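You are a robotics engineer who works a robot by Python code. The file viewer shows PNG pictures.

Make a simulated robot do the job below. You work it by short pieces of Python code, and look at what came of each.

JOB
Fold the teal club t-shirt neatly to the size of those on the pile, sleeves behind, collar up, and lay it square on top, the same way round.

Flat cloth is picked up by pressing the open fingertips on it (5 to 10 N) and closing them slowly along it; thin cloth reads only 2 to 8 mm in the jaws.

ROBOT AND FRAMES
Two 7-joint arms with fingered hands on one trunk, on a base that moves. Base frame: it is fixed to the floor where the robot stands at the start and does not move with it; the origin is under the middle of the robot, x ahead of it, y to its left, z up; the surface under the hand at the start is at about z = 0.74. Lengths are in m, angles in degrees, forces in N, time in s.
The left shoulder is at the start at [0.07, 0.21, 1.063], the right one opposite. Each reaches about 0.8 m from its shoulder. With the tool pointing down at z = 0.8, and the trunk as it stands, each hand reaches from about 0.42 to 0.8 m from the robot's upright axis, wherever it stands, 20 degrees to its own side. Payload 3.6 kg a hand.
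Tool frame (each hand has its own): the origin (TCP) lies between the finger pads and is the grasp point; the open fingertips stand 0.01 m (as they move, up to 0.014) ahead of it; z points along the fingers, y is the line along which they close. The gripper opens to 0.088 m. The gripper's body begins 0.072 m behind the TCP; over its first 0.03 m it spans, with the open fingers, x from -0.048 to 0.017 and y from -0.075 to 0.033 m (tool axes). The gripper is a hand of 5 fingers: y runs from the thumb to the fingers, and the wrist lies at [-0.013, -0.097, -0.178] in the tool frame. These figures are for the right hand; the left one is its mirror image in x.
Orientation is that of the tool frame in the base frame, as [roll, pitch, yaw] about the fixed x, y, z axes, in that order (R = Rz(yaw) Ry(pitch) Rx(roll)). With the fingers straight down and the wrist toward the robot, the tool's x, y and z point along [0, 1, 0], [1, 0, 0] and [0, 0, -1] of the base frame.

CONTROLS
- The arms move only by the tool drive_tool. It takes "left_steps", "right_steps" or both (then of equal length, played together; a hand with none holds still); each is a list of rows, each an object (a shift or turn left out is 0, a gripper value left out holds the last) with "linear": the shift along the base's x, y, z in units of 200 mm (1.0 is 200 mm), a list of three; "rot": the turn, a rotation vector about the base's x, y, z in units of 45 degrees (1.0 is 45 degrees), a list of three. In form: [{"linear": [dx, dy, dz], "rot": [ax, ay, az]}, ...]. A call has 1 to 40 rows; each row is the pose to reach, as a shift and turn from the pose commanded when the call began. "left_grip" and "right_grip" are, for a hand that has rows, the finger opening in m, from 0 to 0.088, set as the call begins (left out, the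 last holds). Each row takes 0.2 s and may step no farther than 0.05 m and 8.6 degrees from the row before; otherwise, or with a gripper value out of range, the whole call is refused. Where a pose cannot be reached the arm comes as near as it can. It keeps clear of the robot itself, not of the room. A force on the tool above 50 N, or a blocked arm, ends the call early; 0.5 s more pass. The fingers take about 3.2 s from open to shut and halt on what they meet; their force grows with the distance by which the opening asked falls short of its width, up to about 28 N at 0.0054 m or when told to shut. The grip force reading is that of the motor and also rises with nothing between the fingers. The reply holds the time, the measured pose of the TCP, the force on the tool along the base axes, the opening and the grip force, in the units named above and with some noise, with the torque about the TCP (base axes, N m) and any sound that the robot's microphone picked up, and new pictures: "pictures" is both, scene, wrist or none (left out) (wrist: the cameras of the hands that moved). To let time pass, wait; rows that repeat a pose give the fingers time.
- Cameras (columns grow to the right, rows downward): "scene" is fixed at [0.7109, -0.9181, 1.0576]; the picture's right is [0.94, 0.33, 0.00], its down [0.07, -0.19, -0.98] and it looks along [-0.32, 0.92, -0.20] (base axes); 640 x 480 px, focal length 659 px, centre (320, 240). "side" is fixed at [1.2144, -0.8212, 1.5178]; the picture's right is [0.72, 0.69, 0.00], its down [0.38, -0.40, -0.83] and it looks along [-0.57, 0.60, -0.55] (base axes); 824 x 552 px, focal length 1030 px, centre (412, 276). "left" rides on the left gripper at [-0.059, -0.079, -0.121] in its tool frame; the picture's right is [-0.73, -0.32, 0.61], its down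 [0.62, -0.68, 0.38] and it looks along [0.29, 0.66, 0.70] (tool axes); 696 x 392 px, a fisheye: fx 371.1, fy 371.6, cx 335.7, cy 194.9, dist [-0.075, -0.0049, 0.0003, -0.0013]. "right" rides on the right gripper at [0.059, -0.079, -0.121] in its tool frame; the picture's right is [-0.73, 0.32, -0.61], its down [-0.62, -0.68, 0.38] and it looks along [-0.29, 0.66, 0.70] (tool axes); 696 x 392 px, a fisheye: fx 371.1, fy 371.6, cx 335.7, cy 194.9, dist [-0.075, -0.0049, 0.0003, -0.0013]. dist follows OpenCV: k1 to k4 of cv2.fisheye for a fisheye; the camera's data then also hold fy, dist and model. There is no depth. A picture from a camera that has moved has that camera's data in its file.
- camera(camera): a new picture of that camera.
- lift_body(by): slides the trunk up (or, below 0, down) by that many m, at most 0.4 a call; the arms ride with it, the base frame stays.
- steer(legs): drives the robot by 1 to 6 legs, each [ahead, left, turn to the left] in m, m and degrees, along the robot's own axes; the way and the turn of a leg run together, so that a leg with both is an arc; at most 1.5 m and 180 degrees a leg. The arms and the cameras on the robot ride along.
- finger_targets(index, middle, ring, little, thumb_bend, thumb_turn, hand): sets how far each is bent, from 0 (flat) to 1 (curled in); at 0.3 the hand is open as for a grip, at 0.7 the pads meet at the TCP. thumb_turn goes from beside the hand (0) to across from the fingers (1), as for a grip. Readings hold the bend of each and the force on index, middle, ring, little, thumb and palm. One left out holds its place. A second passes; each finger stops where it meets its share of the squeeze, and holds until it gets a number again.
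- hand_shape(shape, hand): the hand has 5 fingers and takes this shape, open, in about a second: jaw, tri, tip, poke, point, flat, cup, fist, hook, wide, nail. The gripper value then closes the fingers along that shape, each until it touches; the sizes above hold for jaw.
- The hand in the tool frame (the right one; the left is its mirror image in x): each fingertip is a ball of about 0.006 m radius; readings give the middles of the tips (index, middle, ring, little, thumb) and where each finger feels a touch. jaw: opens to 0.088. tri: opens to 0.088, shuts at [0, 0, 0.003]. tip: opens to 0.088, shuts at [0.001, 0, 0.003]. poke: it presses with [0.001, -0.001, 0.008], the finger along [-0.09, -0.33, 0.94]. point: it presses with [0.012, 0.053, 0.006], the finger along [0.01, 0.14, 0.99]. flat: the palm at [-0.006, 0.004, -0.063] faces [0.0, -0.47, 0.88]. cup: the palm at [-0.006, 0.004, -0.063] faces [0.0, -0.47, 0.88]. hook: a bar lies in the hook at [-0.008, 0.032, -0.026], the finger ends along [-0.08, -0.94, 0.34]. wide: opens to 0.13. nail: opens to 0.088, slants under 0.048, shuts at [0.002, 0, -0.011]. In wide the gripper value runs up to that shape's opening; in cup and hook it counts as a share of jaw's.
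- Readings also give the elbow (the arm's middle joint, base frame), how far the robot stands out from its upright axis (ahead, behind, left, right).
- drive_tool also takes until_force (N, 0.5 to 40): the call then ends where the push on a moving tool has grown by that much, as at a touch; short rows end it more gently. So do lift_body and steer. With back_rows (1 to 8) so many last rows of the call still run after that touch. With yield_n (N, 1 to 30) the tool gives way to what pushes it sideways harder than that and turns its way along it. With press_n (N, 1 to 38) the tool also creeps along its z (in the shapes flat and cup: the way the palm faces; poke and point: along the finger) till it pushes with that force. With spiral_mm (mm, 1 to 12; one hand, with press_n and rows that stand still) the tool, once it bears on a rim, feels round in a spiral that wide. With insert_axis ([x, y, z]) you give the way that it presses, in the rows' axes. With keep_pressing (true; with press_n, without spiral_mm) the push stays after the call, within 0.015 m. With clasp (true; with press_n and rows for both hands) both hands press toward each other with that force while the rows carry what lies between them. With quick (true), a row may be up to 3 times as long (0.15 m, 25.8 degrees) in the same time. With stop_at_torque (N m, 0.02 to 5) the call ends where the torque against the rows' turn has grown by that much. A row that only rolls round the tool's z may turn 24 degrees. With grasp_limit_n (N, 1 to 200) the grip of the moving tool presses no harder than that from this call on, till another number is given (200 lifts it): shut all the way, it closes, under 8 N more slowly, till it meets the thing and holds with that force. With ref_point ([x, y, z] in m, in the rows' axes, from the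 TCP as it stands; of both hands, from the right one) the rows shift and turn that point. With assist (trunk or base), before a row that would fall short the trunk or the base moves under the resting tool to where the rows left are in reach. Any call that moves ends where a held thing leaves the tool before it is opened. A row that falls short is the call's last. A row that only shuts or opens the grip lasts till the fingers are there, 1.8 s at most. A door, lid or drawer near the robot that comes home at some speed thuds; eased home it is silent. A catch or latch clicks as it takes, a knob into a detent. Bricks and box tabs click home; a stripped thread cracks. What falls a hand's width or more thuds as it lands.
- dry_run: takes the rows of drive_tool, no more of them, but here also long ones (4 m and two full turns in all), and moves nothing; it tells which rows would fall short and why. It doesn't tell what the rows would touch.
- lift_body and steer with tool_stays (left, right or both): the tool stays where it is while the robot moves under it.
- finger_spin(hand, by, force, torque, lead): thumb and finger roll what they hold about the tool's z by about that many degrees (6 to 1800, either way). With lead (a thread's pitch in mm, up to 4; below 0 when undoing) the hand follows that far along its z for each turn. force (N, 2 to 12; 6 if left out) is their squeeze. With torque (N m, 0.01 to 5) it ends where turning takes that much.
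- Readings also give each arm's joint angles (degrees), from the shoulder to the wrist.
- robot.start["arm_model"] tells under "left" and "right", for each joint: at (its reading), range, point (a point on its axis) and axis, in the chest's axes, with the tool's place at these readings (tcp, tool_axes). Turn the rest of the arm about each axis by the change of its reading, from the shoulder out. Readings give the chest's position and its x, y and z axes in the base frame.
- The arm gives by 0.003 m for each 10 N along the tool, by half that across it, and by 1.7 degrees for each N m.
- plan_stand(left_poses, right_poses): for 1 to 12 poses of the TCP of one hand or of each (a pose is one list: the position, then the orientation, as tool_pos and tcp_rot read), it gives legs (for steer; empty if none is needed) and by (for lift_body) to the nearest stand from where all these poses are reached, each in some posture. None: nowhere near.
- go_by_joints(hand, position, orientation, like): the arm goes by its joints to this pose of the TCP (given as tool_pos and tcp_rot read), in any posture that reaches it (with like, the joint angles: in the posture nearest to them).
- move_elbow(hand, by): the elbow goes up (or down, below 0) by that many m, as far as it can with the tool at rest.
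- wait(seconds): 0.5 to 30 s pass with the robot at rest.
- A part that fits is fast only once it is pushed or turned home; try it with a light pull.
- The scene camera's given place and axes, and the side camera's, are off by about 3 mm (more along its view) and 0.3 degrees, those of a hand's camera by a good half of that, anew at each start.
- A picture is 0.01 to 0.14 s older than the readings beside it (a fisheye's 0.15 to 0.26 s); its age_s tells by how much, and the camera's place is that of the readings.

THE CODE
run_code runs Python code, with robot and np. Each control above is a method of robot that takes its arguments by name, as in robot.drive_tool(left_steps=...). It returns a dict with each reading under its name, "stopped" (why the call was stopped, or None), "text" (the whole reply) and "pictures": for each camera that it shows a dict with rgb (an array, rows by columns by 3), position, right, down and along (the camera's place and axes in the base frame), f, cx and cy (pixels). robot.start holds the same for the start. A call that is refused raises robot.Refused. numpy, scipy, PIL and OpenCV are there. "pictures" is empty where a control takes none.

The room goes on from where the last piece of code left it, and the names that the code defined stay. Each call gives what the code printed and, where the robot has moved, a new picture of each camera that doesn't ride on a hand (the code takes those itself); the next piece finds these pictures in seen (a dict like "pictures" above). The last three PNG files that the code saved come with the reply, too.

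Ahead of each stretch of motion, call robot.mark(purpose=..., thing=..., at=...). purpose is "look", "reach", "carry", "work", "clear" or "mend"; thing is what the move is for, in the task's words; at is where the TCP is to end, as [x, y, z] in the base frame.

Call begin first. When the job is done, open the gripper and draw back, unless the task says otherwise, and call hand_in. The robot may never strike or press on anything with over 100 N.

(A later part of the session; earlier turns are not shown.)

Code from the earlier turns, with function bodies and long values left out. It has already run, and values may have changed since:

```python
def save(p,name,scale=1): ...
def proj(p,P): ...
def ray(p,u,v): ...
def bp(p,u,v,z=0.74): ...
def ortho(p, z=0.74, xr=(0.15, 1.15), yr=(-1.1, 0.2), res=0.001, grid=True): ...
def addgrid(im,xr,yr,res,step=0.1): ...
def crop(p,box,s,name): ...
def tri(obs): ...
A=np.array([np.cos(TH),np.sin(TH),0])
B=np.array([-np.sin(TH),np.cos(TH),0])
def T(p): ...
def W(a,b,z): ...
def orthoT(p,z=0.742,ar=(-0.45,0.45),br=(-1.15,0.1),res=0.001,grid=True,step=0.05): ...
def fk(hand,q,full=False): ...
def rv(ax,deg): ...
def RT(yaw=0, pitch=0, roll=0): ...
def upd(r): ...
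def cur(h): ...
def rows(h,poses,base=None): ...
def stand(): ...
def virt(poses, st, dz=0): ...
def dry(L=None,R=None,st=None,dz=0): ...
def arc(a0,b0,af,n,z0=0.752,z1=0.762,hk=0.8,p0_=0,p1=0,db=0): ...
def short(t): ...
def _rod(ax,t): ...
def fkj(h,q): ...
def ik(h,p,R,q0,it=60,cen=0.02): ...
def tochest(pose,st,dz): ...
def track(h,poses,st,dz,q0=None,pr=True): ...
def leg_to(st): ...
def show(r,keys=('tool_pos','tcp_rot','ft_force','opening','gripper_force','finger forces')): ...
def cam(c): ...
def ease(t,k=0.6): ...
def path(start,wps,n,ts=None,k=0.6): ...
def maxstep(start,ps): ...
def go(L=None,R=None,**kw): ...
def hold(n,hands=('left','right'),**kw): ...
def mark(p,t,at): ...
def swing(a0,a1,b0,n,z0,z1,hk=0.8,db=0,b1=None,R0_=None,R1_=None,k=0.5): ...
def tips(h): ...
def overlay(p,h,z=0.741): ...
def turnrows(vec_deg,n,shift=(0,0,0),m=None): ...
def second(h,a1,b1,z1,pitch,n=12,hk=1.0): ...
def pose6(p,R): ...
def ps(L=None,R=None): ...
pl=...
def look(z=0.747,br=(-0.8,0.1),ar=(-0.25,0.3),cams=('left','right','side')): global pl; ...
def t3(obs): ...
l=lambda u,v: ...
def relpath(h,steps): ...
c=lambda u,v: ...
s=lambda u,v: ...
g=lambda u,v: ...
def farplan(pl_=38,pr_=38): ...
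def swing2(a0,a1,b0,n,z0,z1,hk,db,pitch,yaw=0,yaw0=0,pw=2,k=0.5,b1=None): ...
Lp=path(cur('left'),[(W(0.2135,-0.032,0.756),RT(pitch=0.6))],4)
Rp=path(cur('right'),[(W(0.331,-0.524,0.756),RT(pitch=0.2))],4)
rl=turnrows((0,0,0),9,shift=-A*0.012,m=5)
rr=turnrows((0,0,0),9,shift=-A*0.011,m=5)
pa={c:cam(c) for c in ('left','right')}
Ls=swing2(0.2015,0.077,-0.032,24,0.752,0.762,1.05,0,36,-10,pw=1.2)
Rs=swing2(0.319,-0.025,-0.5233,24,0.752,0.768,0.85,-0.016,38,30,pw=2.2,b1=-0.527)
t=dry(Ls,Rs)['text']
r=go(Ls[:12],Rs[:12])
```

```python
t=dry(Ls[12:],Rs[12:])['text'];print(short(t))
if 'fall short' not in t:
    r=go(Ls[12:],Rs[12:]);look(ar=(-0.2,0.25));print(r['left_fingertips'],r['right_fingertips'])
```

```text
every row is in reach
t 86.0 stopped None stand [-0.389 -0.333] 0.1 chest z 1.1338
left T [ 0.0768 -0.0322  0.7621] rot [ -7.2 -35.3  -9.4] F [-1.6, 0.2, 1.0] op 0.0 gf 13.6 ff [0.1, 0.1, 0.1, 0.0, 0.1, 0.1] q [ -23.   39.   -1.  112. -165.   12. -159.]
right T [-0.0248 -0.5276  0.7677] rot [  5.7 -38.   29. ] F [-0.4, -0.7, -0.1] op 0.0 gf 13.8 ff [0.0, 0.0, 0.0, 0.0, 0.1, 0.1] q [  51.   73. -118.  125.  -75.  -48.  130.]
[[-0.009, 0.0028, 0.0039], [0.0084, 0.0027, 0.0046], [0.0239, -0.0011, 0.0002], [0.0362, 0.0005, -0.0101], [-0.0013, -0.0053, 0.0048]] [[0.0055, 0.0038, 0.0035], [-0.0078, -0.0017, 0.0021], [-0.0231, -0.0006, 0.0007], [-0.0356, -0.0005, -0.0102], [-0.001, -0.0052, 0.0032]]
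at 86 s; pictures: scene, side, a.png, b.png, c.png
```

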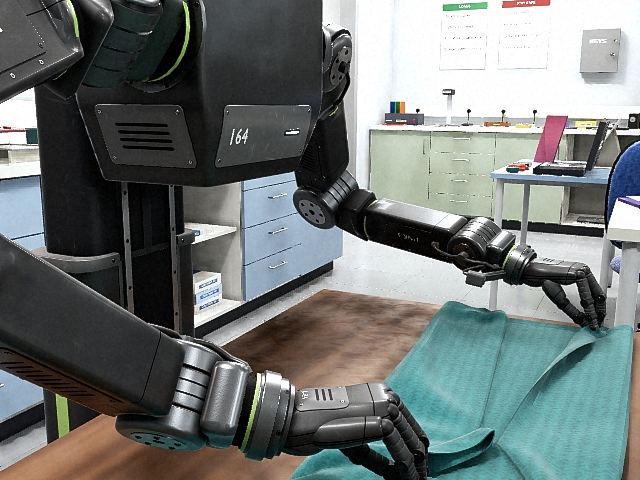

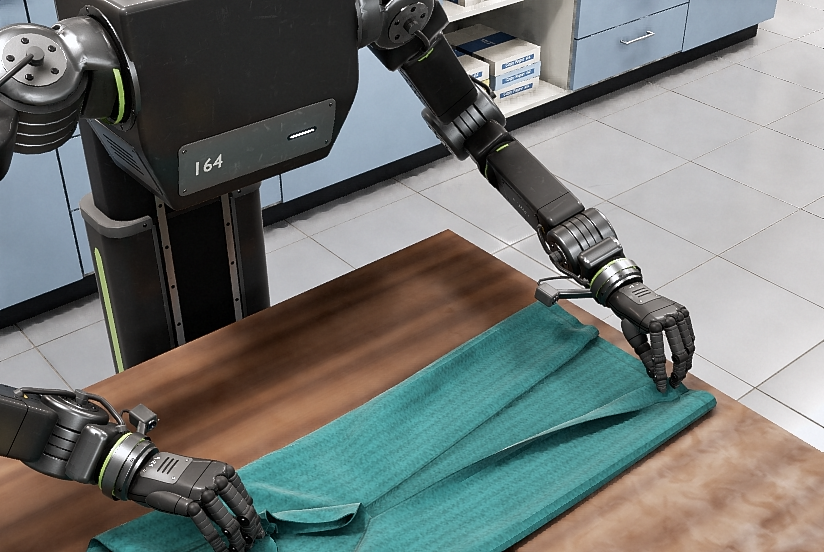

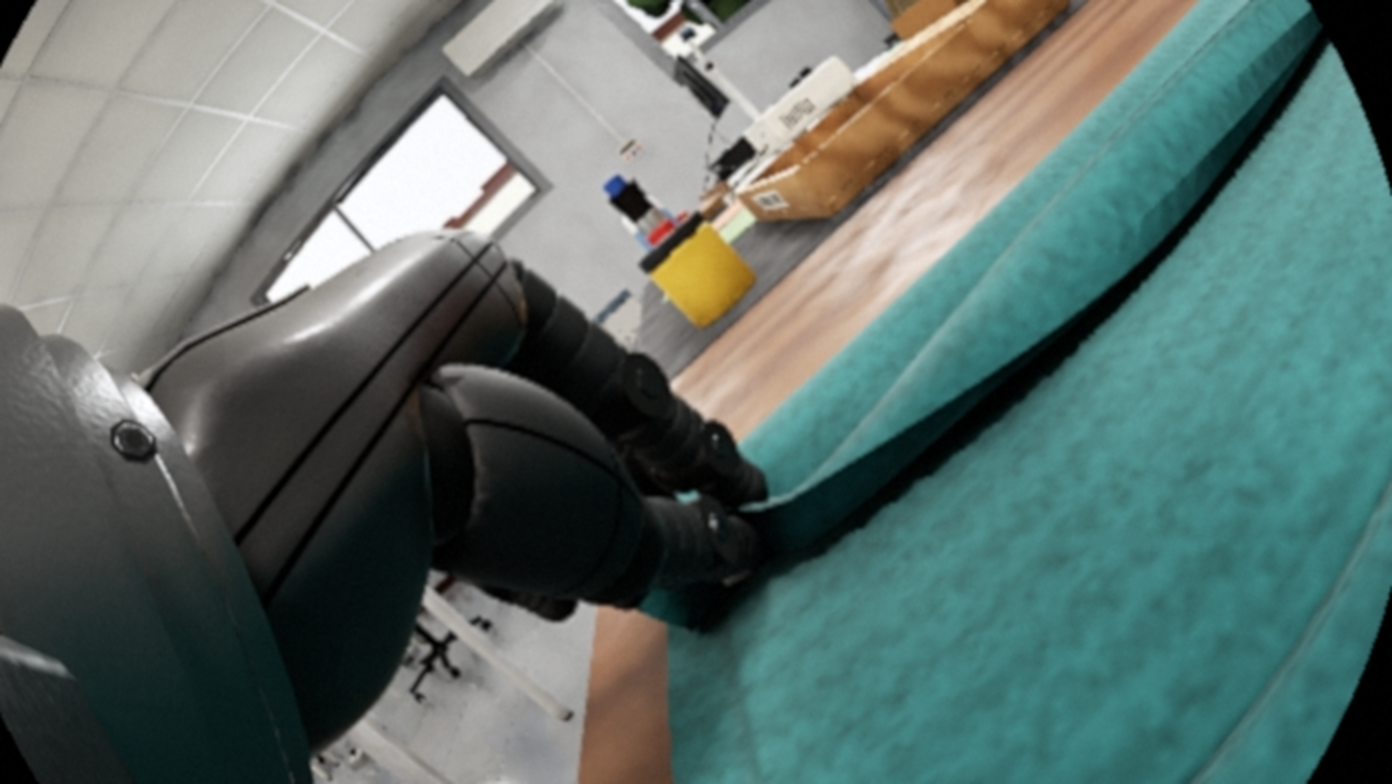

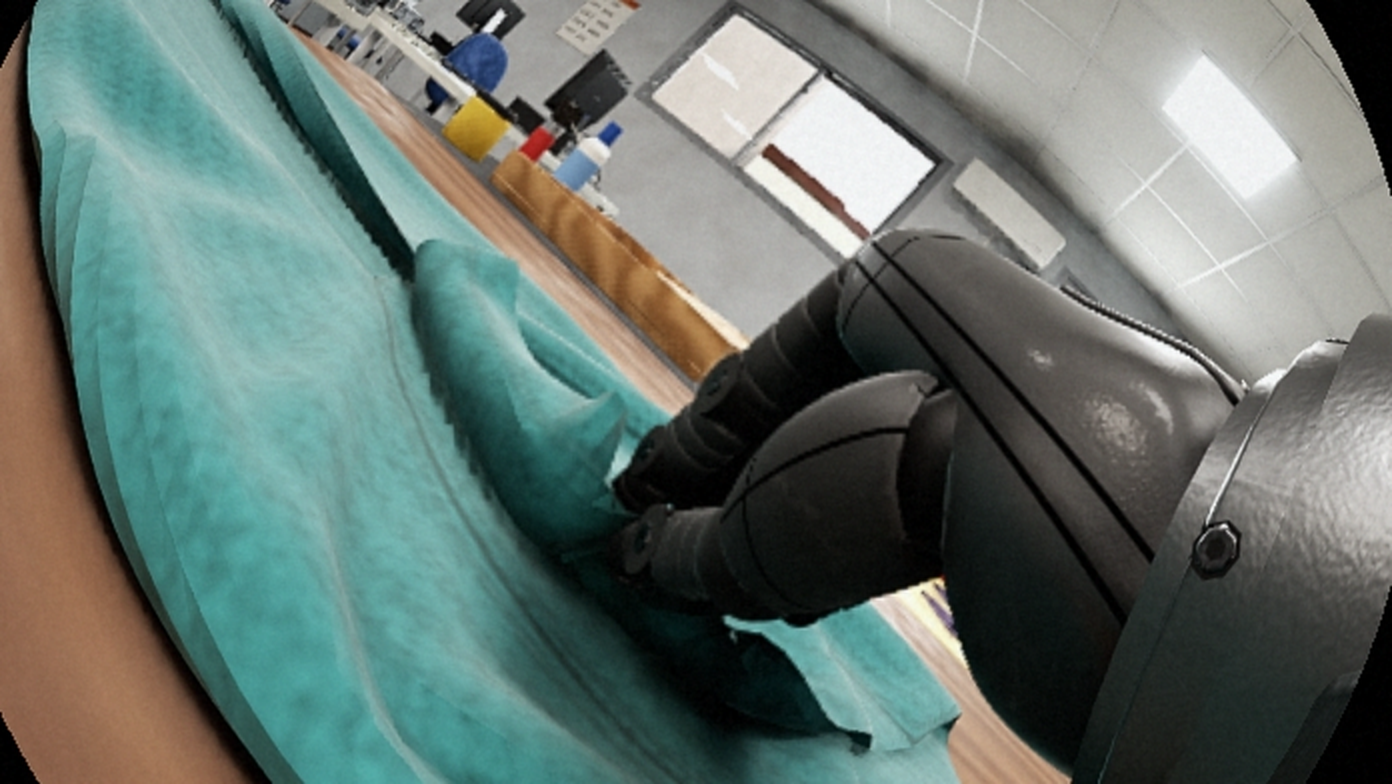

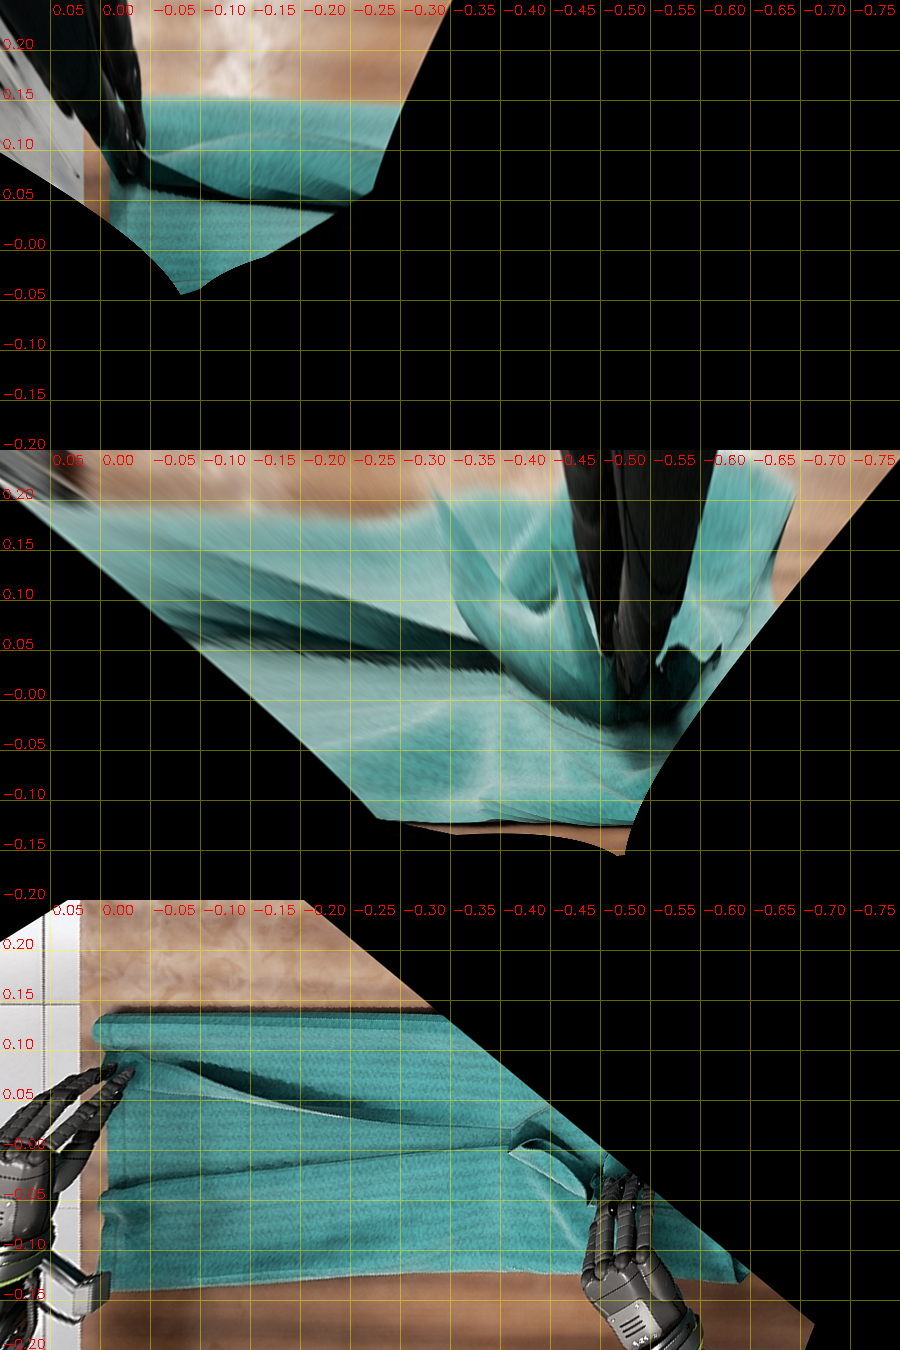

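```python
mark('clear','far side and sleeve of the teal t-shirt',W(-0.07,-0.54,0.80))
zs=[0.001,0.002,0.003,0.004,0.005,0.005]
L=relpath('left',[(-0.001*(i+1),0,z) for i,z in enumerate(zs)]);R=relpath('right',[(-0.001*(i+1),0,z) for i,z in enumerate(zs)])
r=go(L,R,left_grip=0.032,right_grip=0.032);look(ar=(-0.2,0.25),cams=('side',))
```

```text
t 87.5 stopped None stand [-0.389 -0.333] 0.1 chest z 1.1338
left T [ 0.0715 -0.0317  0.7667] rot [ -7.2 -35.3  -9.4] F [-1.3, -0.1, -0.4] op 0.0314 gf 0.0 ff [0.0, 0.1, 0.0, 0.0, 0.0, 0.0] q [ -24.   39.    0.  113. -165.   13. -159.]
right T [-0.0301 -0.5272  0.7724] rot [  5.7 -38.   29. ] F [0.0, -0.9, -0.8] op 0.032 gf 0.0 ff [0.1, 0.1, 0.0, 0.0, 0.0, 0.0] q [  51.   74. -118.  126.  -75.  -48.  129.]
at 88 s; pictures: scene, side, a.png, b.png, c.png
```

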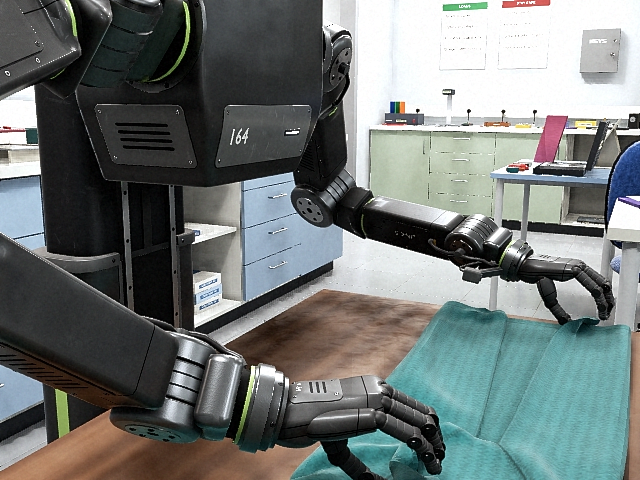

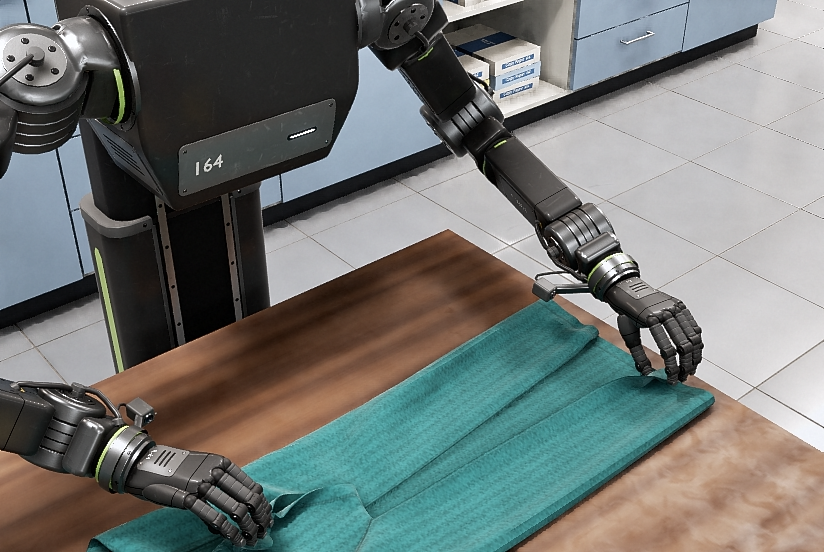

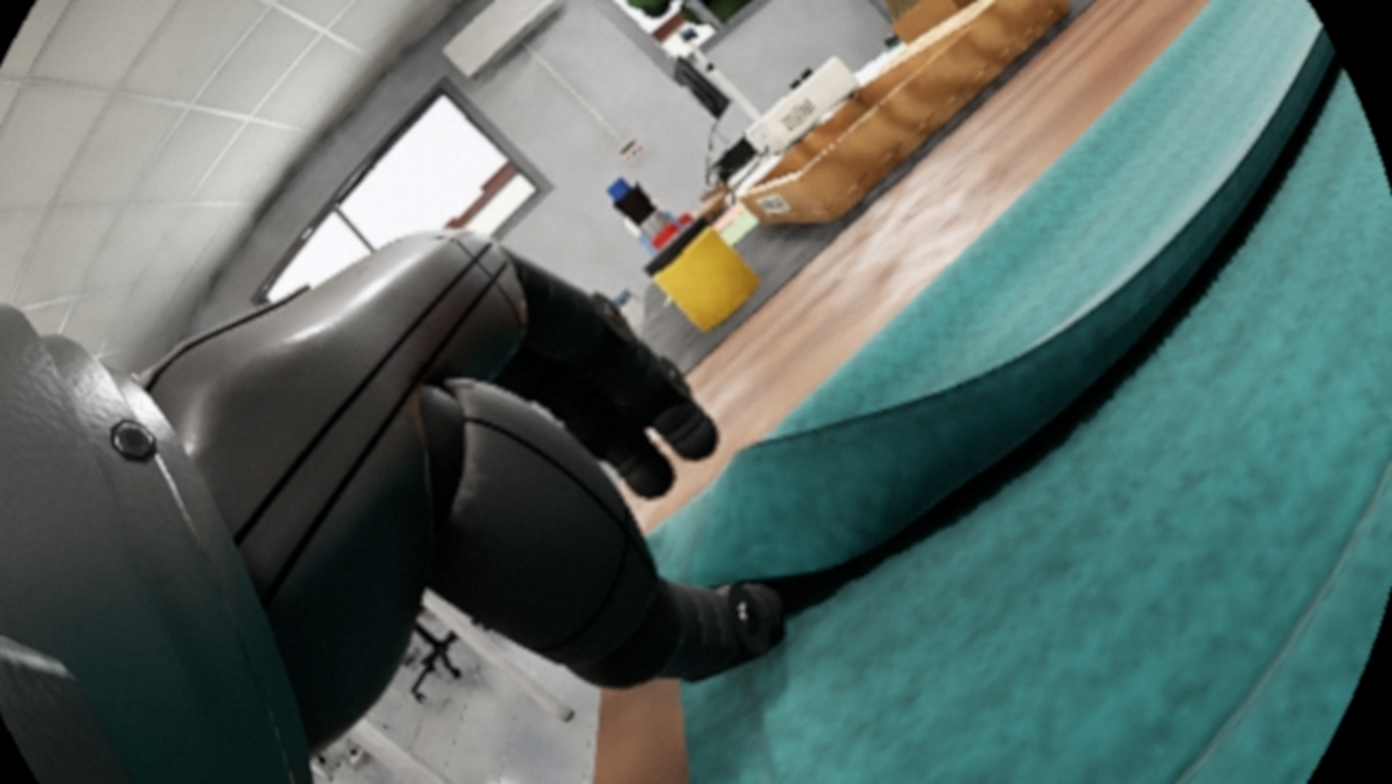

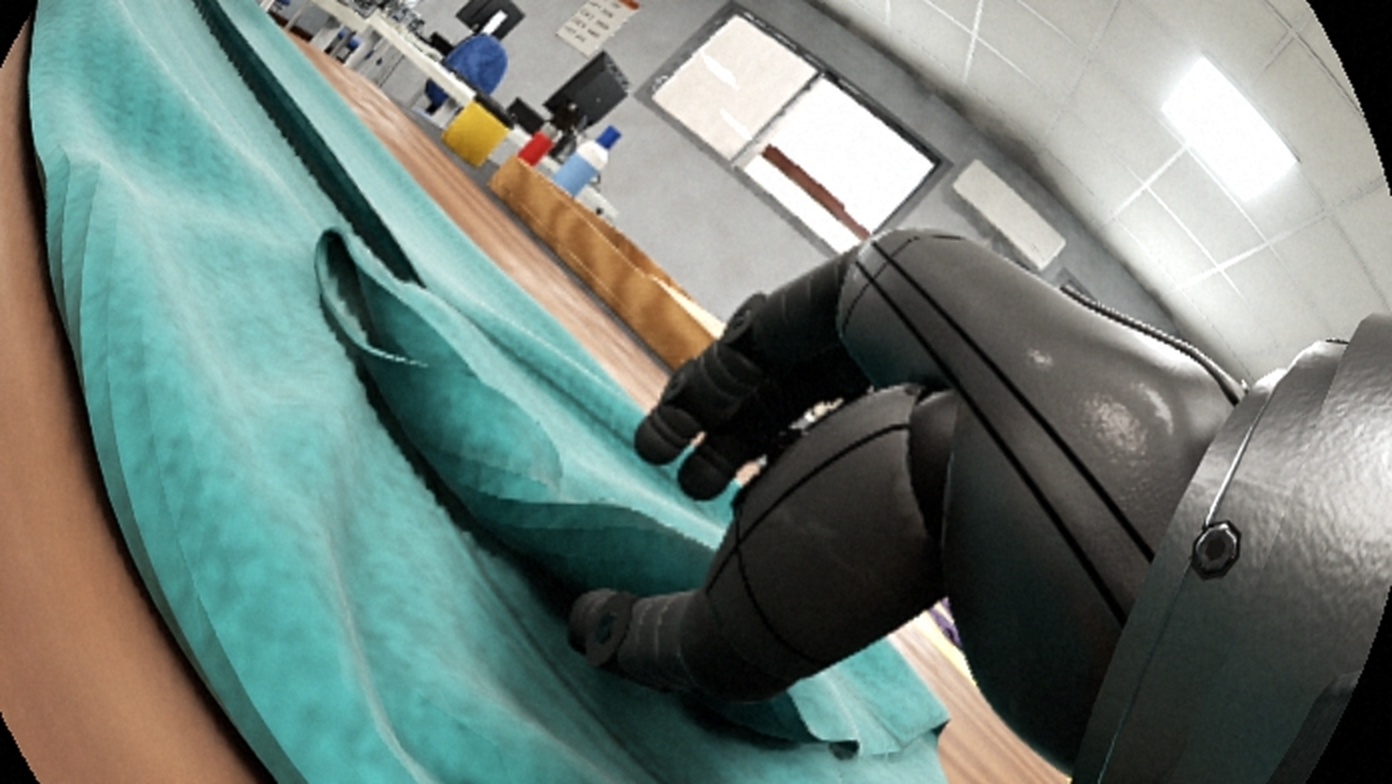

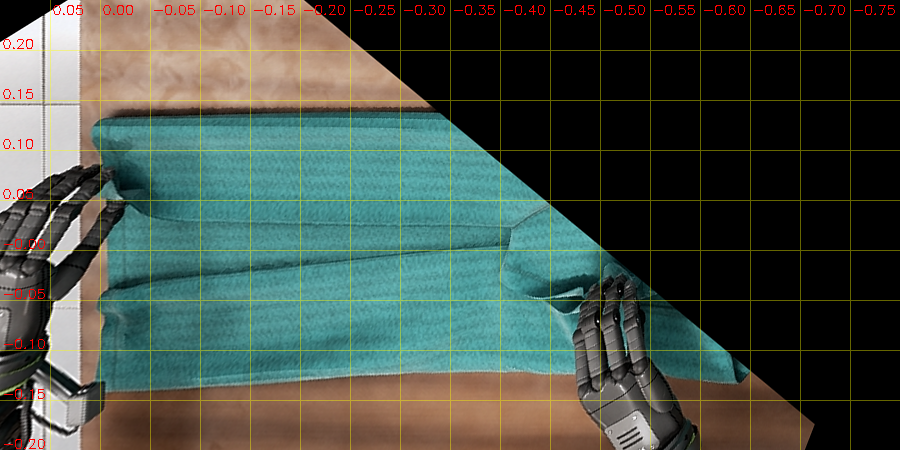

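```python
Lw=path(cur('left'),[(W(0.04,-0.03,0.775),RT(pitch=34,yaw=-10)),(W(0.015,-0.03,0.80),RT(pitch=25,yaw=-14)),(W(0.0,-0.03,0.85),RT(pitch=10,yaw=-25))],10)
Rw=path(cur('right'),[(W(-0.058,-0.54,0.782),RT(pitch=35,yaw=30)),(W(-0.06,-0.54,0.81),RT(pitch=24,yaw=30)),(W(0.0,-0.50,0.865),RT(pitch=8,yaw=30))],10)
print(short(dry(Lw,Rw)['text']),maxstep(cur('left'),Lw),maxstep(cur('right'),Rw))
def best(h,pose,st,dz,seeds=None):
    res=[]
    sg=1 if h=='right' else -1
    for q0 in ([80,40,-100,90,50,-45,70],[0,40,30,100,40,-40,0],[40,60,-40,100,20,-50,60]) if h=='right' else ([80,50,-110,90,-130,40,-120],[80,50,-110,90,50,-40,60],[0,40,-30,100,-140,40,-150]):
        q,e,mg,P=ik(h,*tochest(pose,st,dz),q0);res.append((round(e,3),-round(mg),q.round(0),P[3].round(2)))
    return sorted(res,key=lambda x:(x[0],x[1]))[0]
for st in ((-0.44,-0.40,25),(-0.47,-0.38,25),(-0.42,-0.40,15)):
    print('hem',st,best('left',(W(-0.115,-0.03,0.755),RT(yaw=-45)),st,0.07),best('right',(W(0.11,-0.03,0.755),RT(yaw=45)),st,0.07))
for st in ((-0.50,-0.80,25),(-0.52,-0.85,25),(-0.55,-0.90,30),(-0.50,-0.80,15)):
    print('lay',st,best('left',(W(-0.115,-0.67,0.765),RT(yaw=-30)),st,0.07),best('right',(W(0.11,-0.67,0.765),RT(yaw=45)),st,0.07))
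    print('pick',st,best('left',(W(-0.10,-0.675,0.755),RT(yaw=55)),st,0.07),best('right',(W(0.10,-0.675,0.755),RT(yaw=100)),st,0.07))
```

```text
right hand would fall short: row 6, 7, 8, 9, 10 (row 6: joint 4 at its end (1 is at the shoulder); short by 0.013 m and 3.0 degrees (np.float64(0.0167), np.float64(4.6)) (np.float64(0.0207), np.float64(4.9))
hem (-0.44, -0.4, 25) (np.float64(0.0), -42, array([ 66.,  60., -97., 102.,  97., -34., -41.]), array([ 0.23,  0.46, -0.07])) (np.float64(0.001), -2, array([ 67., -21., -84.,  11.,  58., -37.,  22.]), array([ 0.32, -0.07, -0.1 ]))
hem (-0.47, -0.38, 25) (np.float64(0.0), -45, array([ 68.,  54., -97.,  99.,  94., -34., -36.]), array([ 0.25,  0.44, -0.08])) (np.float64(0.004), -5, array([ 68., -18., -85.,  11.,  64., -36.,  17.]), array([ 0.33, -0.09, -0.1 ]))
hem (-0.42, -0.4, 15) (np.float64(0.0), -32, array([  64.,   78., -101.,  112.,   96.,  -27.,  -40.]), array([ 0.15,  0.51, -0.04])) (np.float64(0.169), -1, array([ 63., -22., -60.,  14.,  29., -41.,  22.]), array([ 0.32, -0.07, -0.11]))
lay (-0.5, -0.8, 25) (np.float64(0.0), -32, array([  67.,   27., -102.,  111.,   36.,  -49.,   47.]), array([ 0.33,  0.32, -0.12])) (np.float64(0.0), -40, array([ 69.,  37., -93.,  81.,  50., -41.,  41.]), array([ 0.31, -0.37, -0.1 ]))
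pick (-0.5, -0.8, 25) (np.float64(0.0), -7, array([  96.,  -16., -134.,   95., -112.,   74.,  -29.]), array([0.36, 0.11, 0.01])) (np.float64(0.0), -28, array([ 65.,  30., -81.,  57., 108., -53., -64.]), array([ 0.32, -0.34, -0.11]))
lay (-0.52, -0.85, 25) (np.float64(0.0), -37, array([  68.,   32., -100.,  107.,   44.,  -43.,   36.]), array([ 0.32,  0.35, -0.11])) (np.float64(0.0), -40, array([ 70.,  26., -92.,  67.,  56., -41.,  35.]), array([ 0.34, -0.32, -0.1 ]))
pick (-0.52, -0.85, 25) (np.float64(0.0), -9, array([  96.,   -8., -135.,   95., -116.,   72.,  -34.]), array([0.37, 0.15, 0.01])) (np.float64(0.0), -23, array([ 67.,  15., -77.,  33., 109., -58., -72.]), array([ 0.35, -0.26, -0.11]))
lay (-0.55, -0.9, 30) (np.float64(0.0), -43, array([ 71.,  27., -99.,  93.,  60., -38.,  17.]), array([ 0.34,  0.32, -0.1 ])) (np.float64(0.0), -42, array([ 70.,  21., -90.,  52.,  63., -39.,  27.]), array([ 0.35, -0.29, -0.1 ]))
pick (-0.55, -0.9, 30) (np.float64(0.0), -11, array([  91.,   -5., -131.,   85., -120.,   70.,  -48.]), array([ 0.37,  0.16, -0.01])) (np.float64(0.024), -4, array([ 69.,   3., -46.,   6.,  84., -64., -84.]), array([ 0.36, -0.2 , -0.09]))
lay (-0.5, -0.8, 15) (np.float64(0.0), -25, array([  65.,   39., -101.,  119.,   30.,  -52.,   54.]), array([ 0.3 ,  0.38, -0.11])) (np.float64(0.0), -40, array([ 70.,  20., -93.,  69.,  57., -41.,  31.]), array([ 0.35, -0.29, -0.1 ]))
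pick (-0.5, -0.8, 15) (np.float64(0.0), -8, array([  99.,   -9., -139.,  103., -111.,   72.,  -20.]), array([0.37, 0.15, 0.03])) (np.float64(0.0), -21, array([ 67.,   9., -80.,  34., 109., -60., -74.]), array([ 0.35, -0.23, -0.11]))
at 88 s; pictures: scene, side
```

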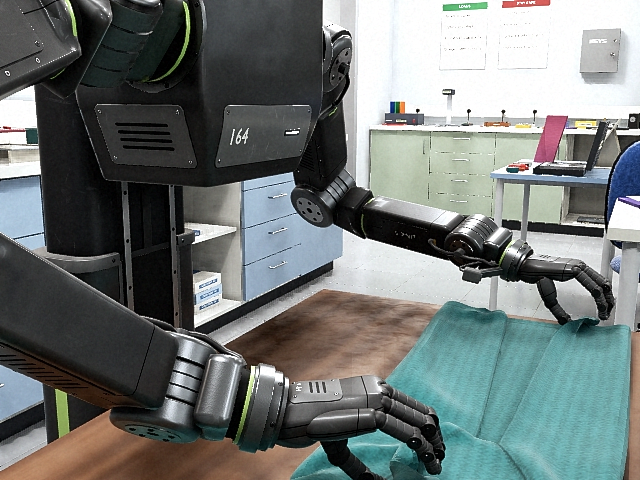

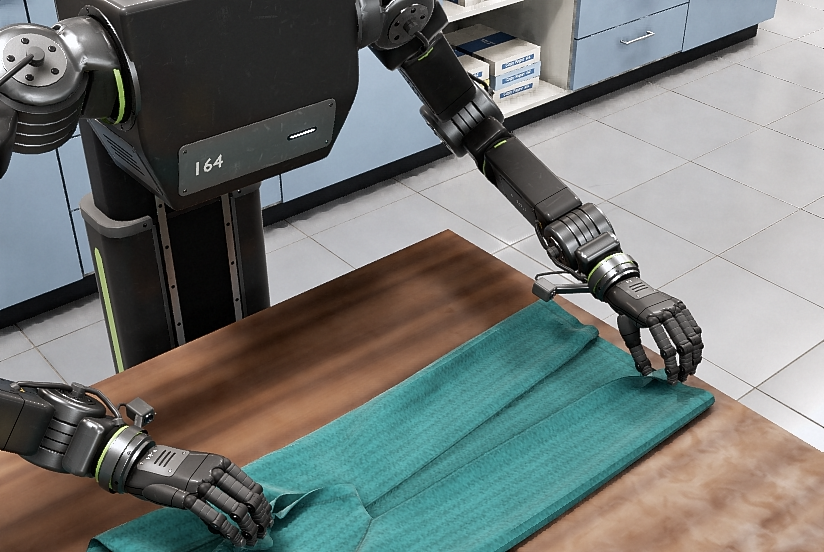

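```python
Rw=path(cur('right'),[(W(-0.052,-0.54,0.782),RT(pitch=35,yaw=30)),(W(-0.045,-0.54,0.805),RT(pitch=26,yaw=32)),(W(0.07,-0.49,0.85),RT(pitch=10,yaw=35))],10)
print(short(dry(Lw,Rw)['text']),maxstep(cur('left'),Lw),maxstep(cur('right'),Rw))
for yl,yr in ((-45,45),(-45,75),(0,60)):
    print(yl,yr,ps([(W(-0.112,-0.03,0.76),RT(yaw=yl))],[(W(0.105,-0.03,0.76),RT(yaw=yr))]))
print(ps([(W(-0.10,-0.675,0.76),RT(yaw=55))],[(W(0.10,-0.675,0.76),RT(yaw=100))]))
print(ps([(W(0.0,-0.80,0.80),RT(yaw=0,pitch=-40))],[(W(0.0,-1.0,0.80),RT(yaw=0,pitch=-40))]))
for st in ((-0.42,-0.42,32),(-0.41,-0.40,25),(-0.44,-0.42,38),(-0.40,-0.42,30)):
  for dz in (0.07,0.02):
    print('hem',st,dz,best('left',(W(-0.112,-0.03,0.755),RT(yaw=-45)),st,dz),best('right',(W(0.105,-0.03,0.755),RT(yaw=50)),st,dz))
```

```text
every row is in reach (np.float64(0.0167), np.float64(4.6)) (np.float64(0.0274), np.float64(4.9))
-45 45 (array([-0.389, -0.333]), np.float64(15.1), -0.2)
-45 75 (array([-0.464, -0.334]), np.float64(60.1), -0.2)
0 60 (array([-0.464, -0.334]), np.float64(60.1), 0.0)
(array([-0.389, -0.708]), np.float64(0.1), -0.1)
(array([-0.389, -0.708]), np.float64(0.1), 0.0)
hem (-0.42, -0.42, 32) 0.07 (np.float64(0.0), -42, array([ 66.,  54., -94.,  96., 101., -39., -48.]), array([ 0.25,  0.44, -0.09])) (np.float64(0.0), -22, array([ 68.,  -1., -90.,  43.,  50., -44.,  42.]), array([ 0.35, -0.17, -0.11]))
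hem (-0.42, -0.42, 32) 0.02 (np.float64(0.0), -38, array([ 73.,  57., -95., 102., 101., -43., -43.]), array([ 0.25,  0.45, -0.06])) (np.float64(0.0), -25, array([ 74.,   2., -92.,  52.,  53., -49.,  45.]), array([ 0.36, -0.19, -0.08]))
hem (-0.41, -0.4, 25) 0.07 (np.float64(0.0), -37, array([ 66.,  65., -99., 107.,  95., -33., -40.]), array([ 0.21,  0.48, -0.07])) (np.float64(0.0), -14, array([ 67.,  -9., -90.,  40.,  50., -43.,  38.]), array([ 0.34, -0.13, -0.12]))
hem (-0.41, -0.4, 25) 0.02 (np.float64(0.0), -31, array([ 72.,  68., -98., 113.,  96., -38., -36.]), array([ 0.2 ,  0.49, -0.05])) (np.float64(0.0), -18, array([ 73.,  -5., -92.,  50.,  53., -49.,  42.]), array([ 0.36, -0.15, -0.09]))
hem (-0.44, -0.42, 38) 0.07 (np.float64(0.0), -37, array([ 66.,  41., -92.,  87., 102., -44., -51.]), array([ 0.3 ,  0.39, -0.1 ])) (np.float64(0.0), -32, array([ 69.,   9., -91.,  50.,  50., -44.,  45.]), array([ 0.35, -0.23, -0.11]))
hem (-0.44, -0.42, 38) 0.02 (np.float64(0.0), -34, array([ 73.,  44., -93.,  92., 103., -47., -46.]), array([ 0.3 ,  0.4 , -0.07])) (np.float64(0.0), -32, array([ 75.,  13., -93.,  58.,  53., -49.,  48.]), array([ 0.36, -0.25, -0.08]))
hem (-0.4, -0.42, 30) 0.07 (np.float64(0.0), -42, array([ 66.,  60., -96., 102., 100., -37., -47.]), array([ 0.23,  0.46, -0.08])) (np.float64(0.0), -19, array([ 67.,  -4., -91.,  45.,  47., -45.,  45.]), array([ 0.35, -0.16, -0.12]))
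hem (-0.4, -0.42, 30) 0.02 (np.float64(0.0), -37, array([ 72.,  63., -96., 107., 101., -41., -43.]), array([ 0.22,  0.47, -0.05])) (np.float64(0.0), -23, array([ 74.,  -0., -93.,  54.,  51., -50.,  48.]), array([ 0.36, -0.18, -0.09]))
at 88 s; pictures: scene, side
```

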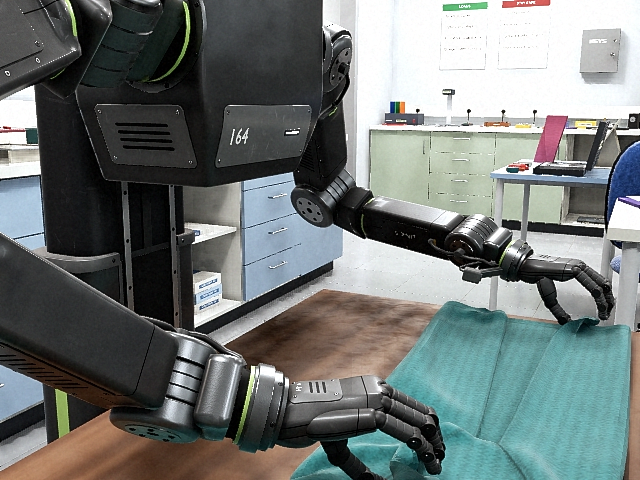

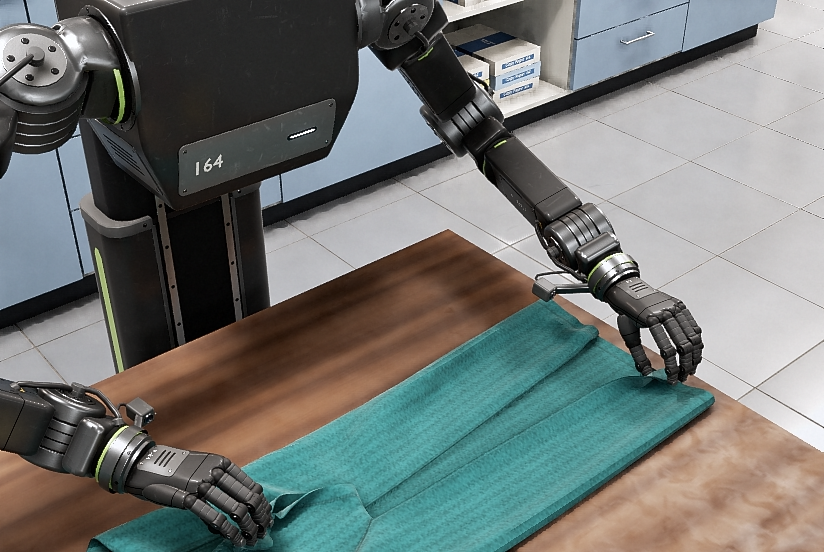

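```python
r=go(Lw,Rw);look(ar=(-0.2,0.25),z=0.75)
```

```text
t 90.4 stopped None stand [-0.389 -0.333] 0.1 chest z 1.1341
left T [-0.0004 -0.0297  0.8499] rot [ -3.3  -9.7 -24.7] F [-0.5, 0.6, -0.3] op 0.0314 gf 0.0 ff [0.0, 0.0, 0.1, 0.1, 0.0, 0.0] q [ -55.   75.   32.  133. -127.   33. -162.]
right T [ 0.0693 -0.4896  0.85  ] rot [  1.7 -10.1  35.1] F [-0.2, 0.0, -0.2] op 0.032 gf 0.0 ff [0.0, 0.0, 0.1, 0.0, 0.0, 0.0] q [  90.   63. -117.  127.   30.  -35.   61.]
at 90 s; pictures: scene, side, a.png, b.png, c.png
```

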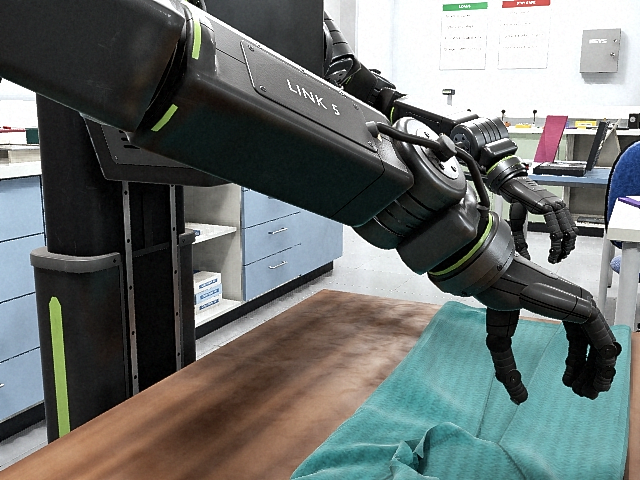

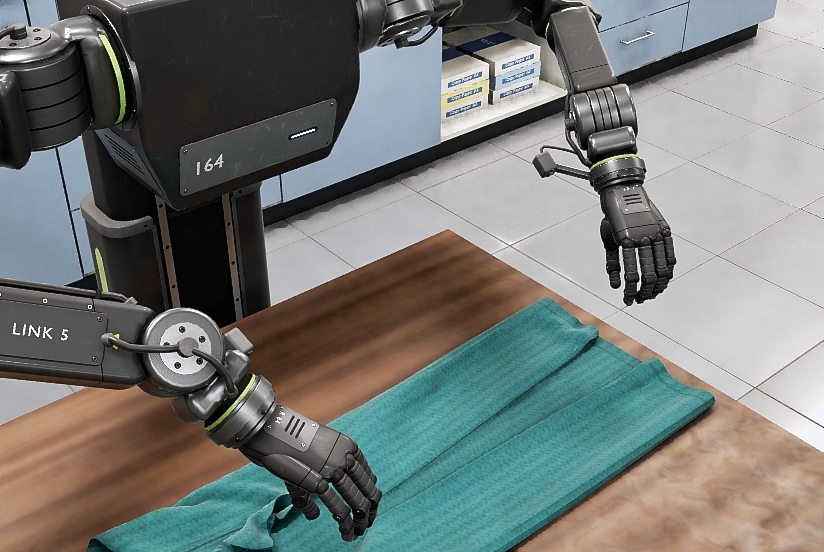

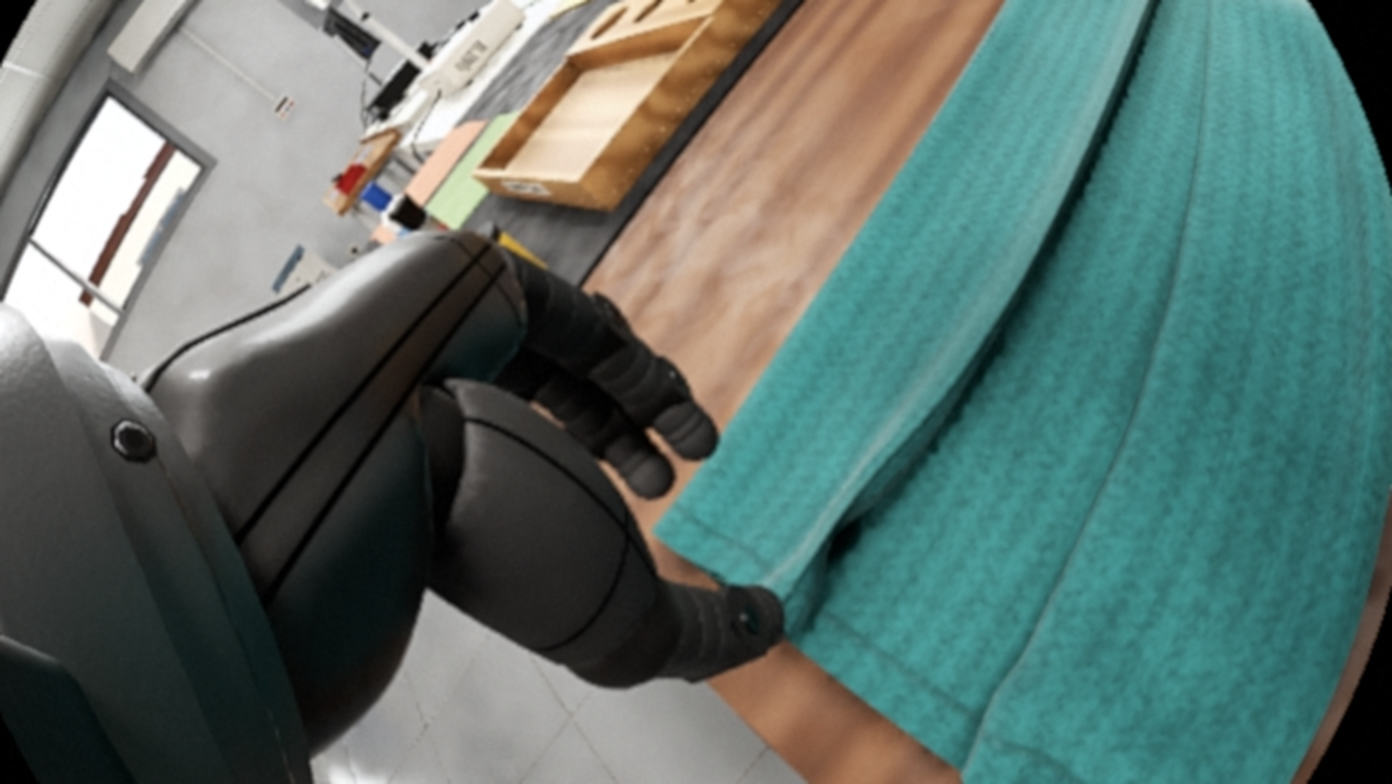

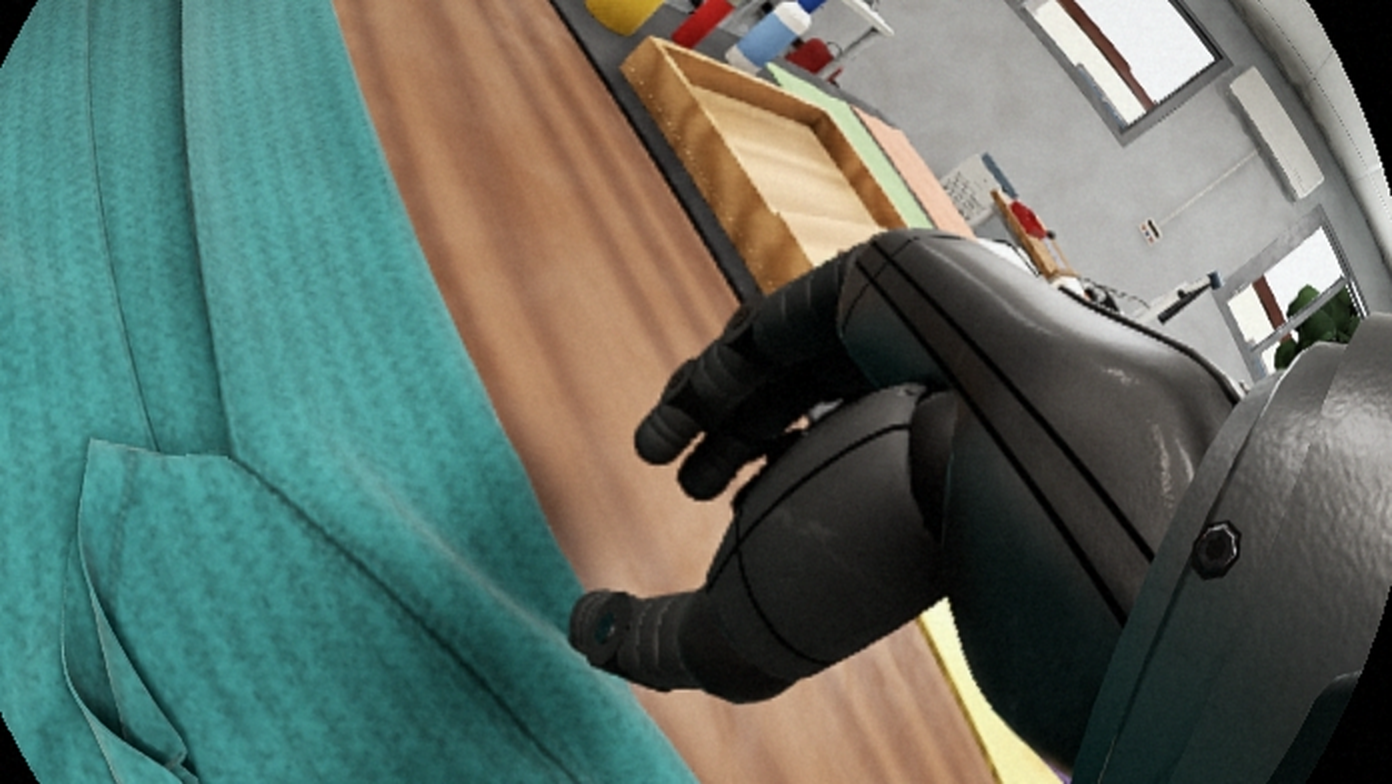

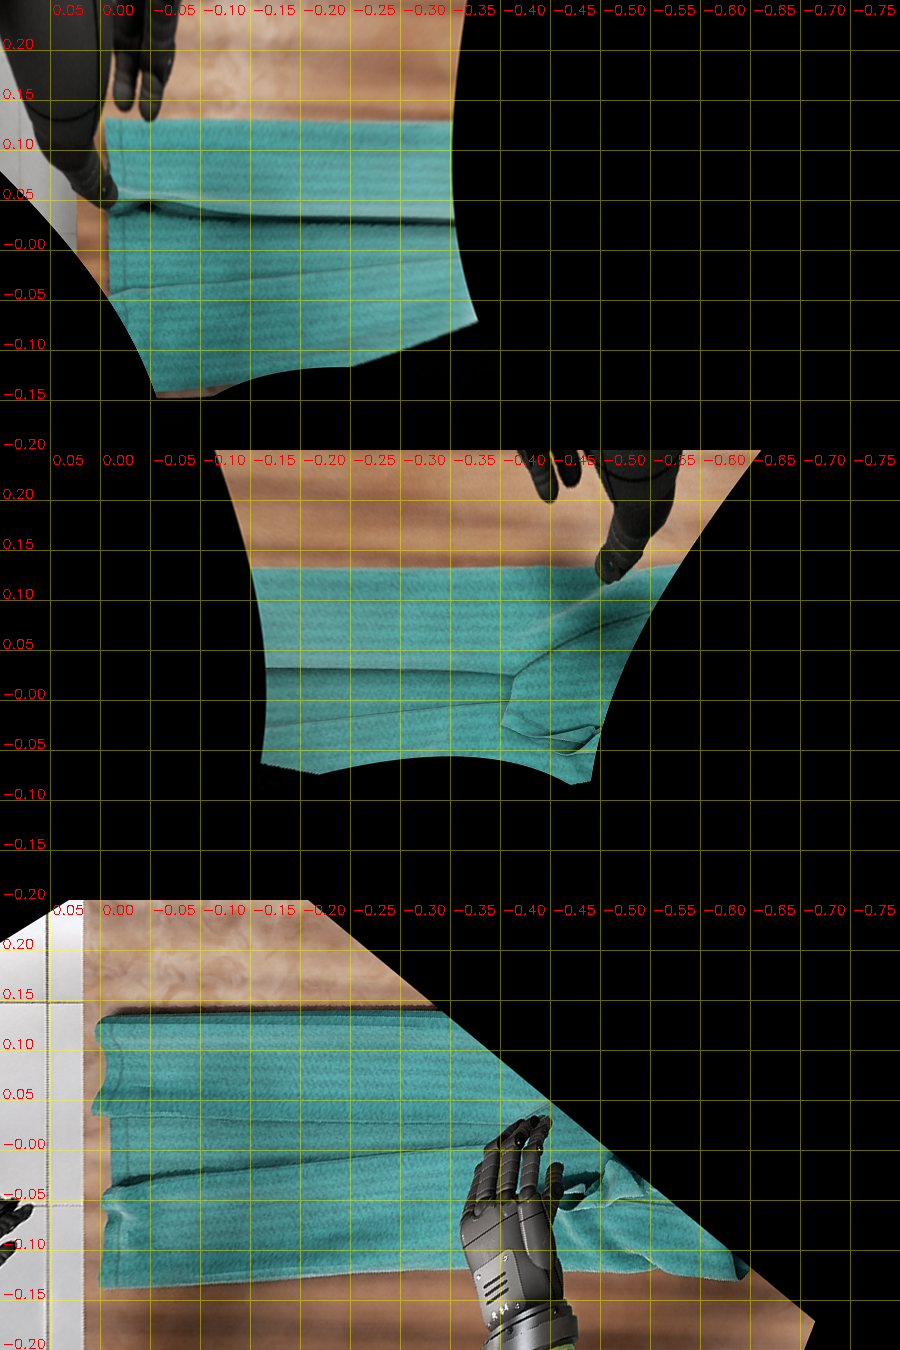

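```python
crop(pl['scene'],(280,390,560,480),4.5,'a.png')
crop(pl['side'],(170,470,400,552),5.5,'b.png')
```

```text
at 90 s; pictures: a.png, b.png
```

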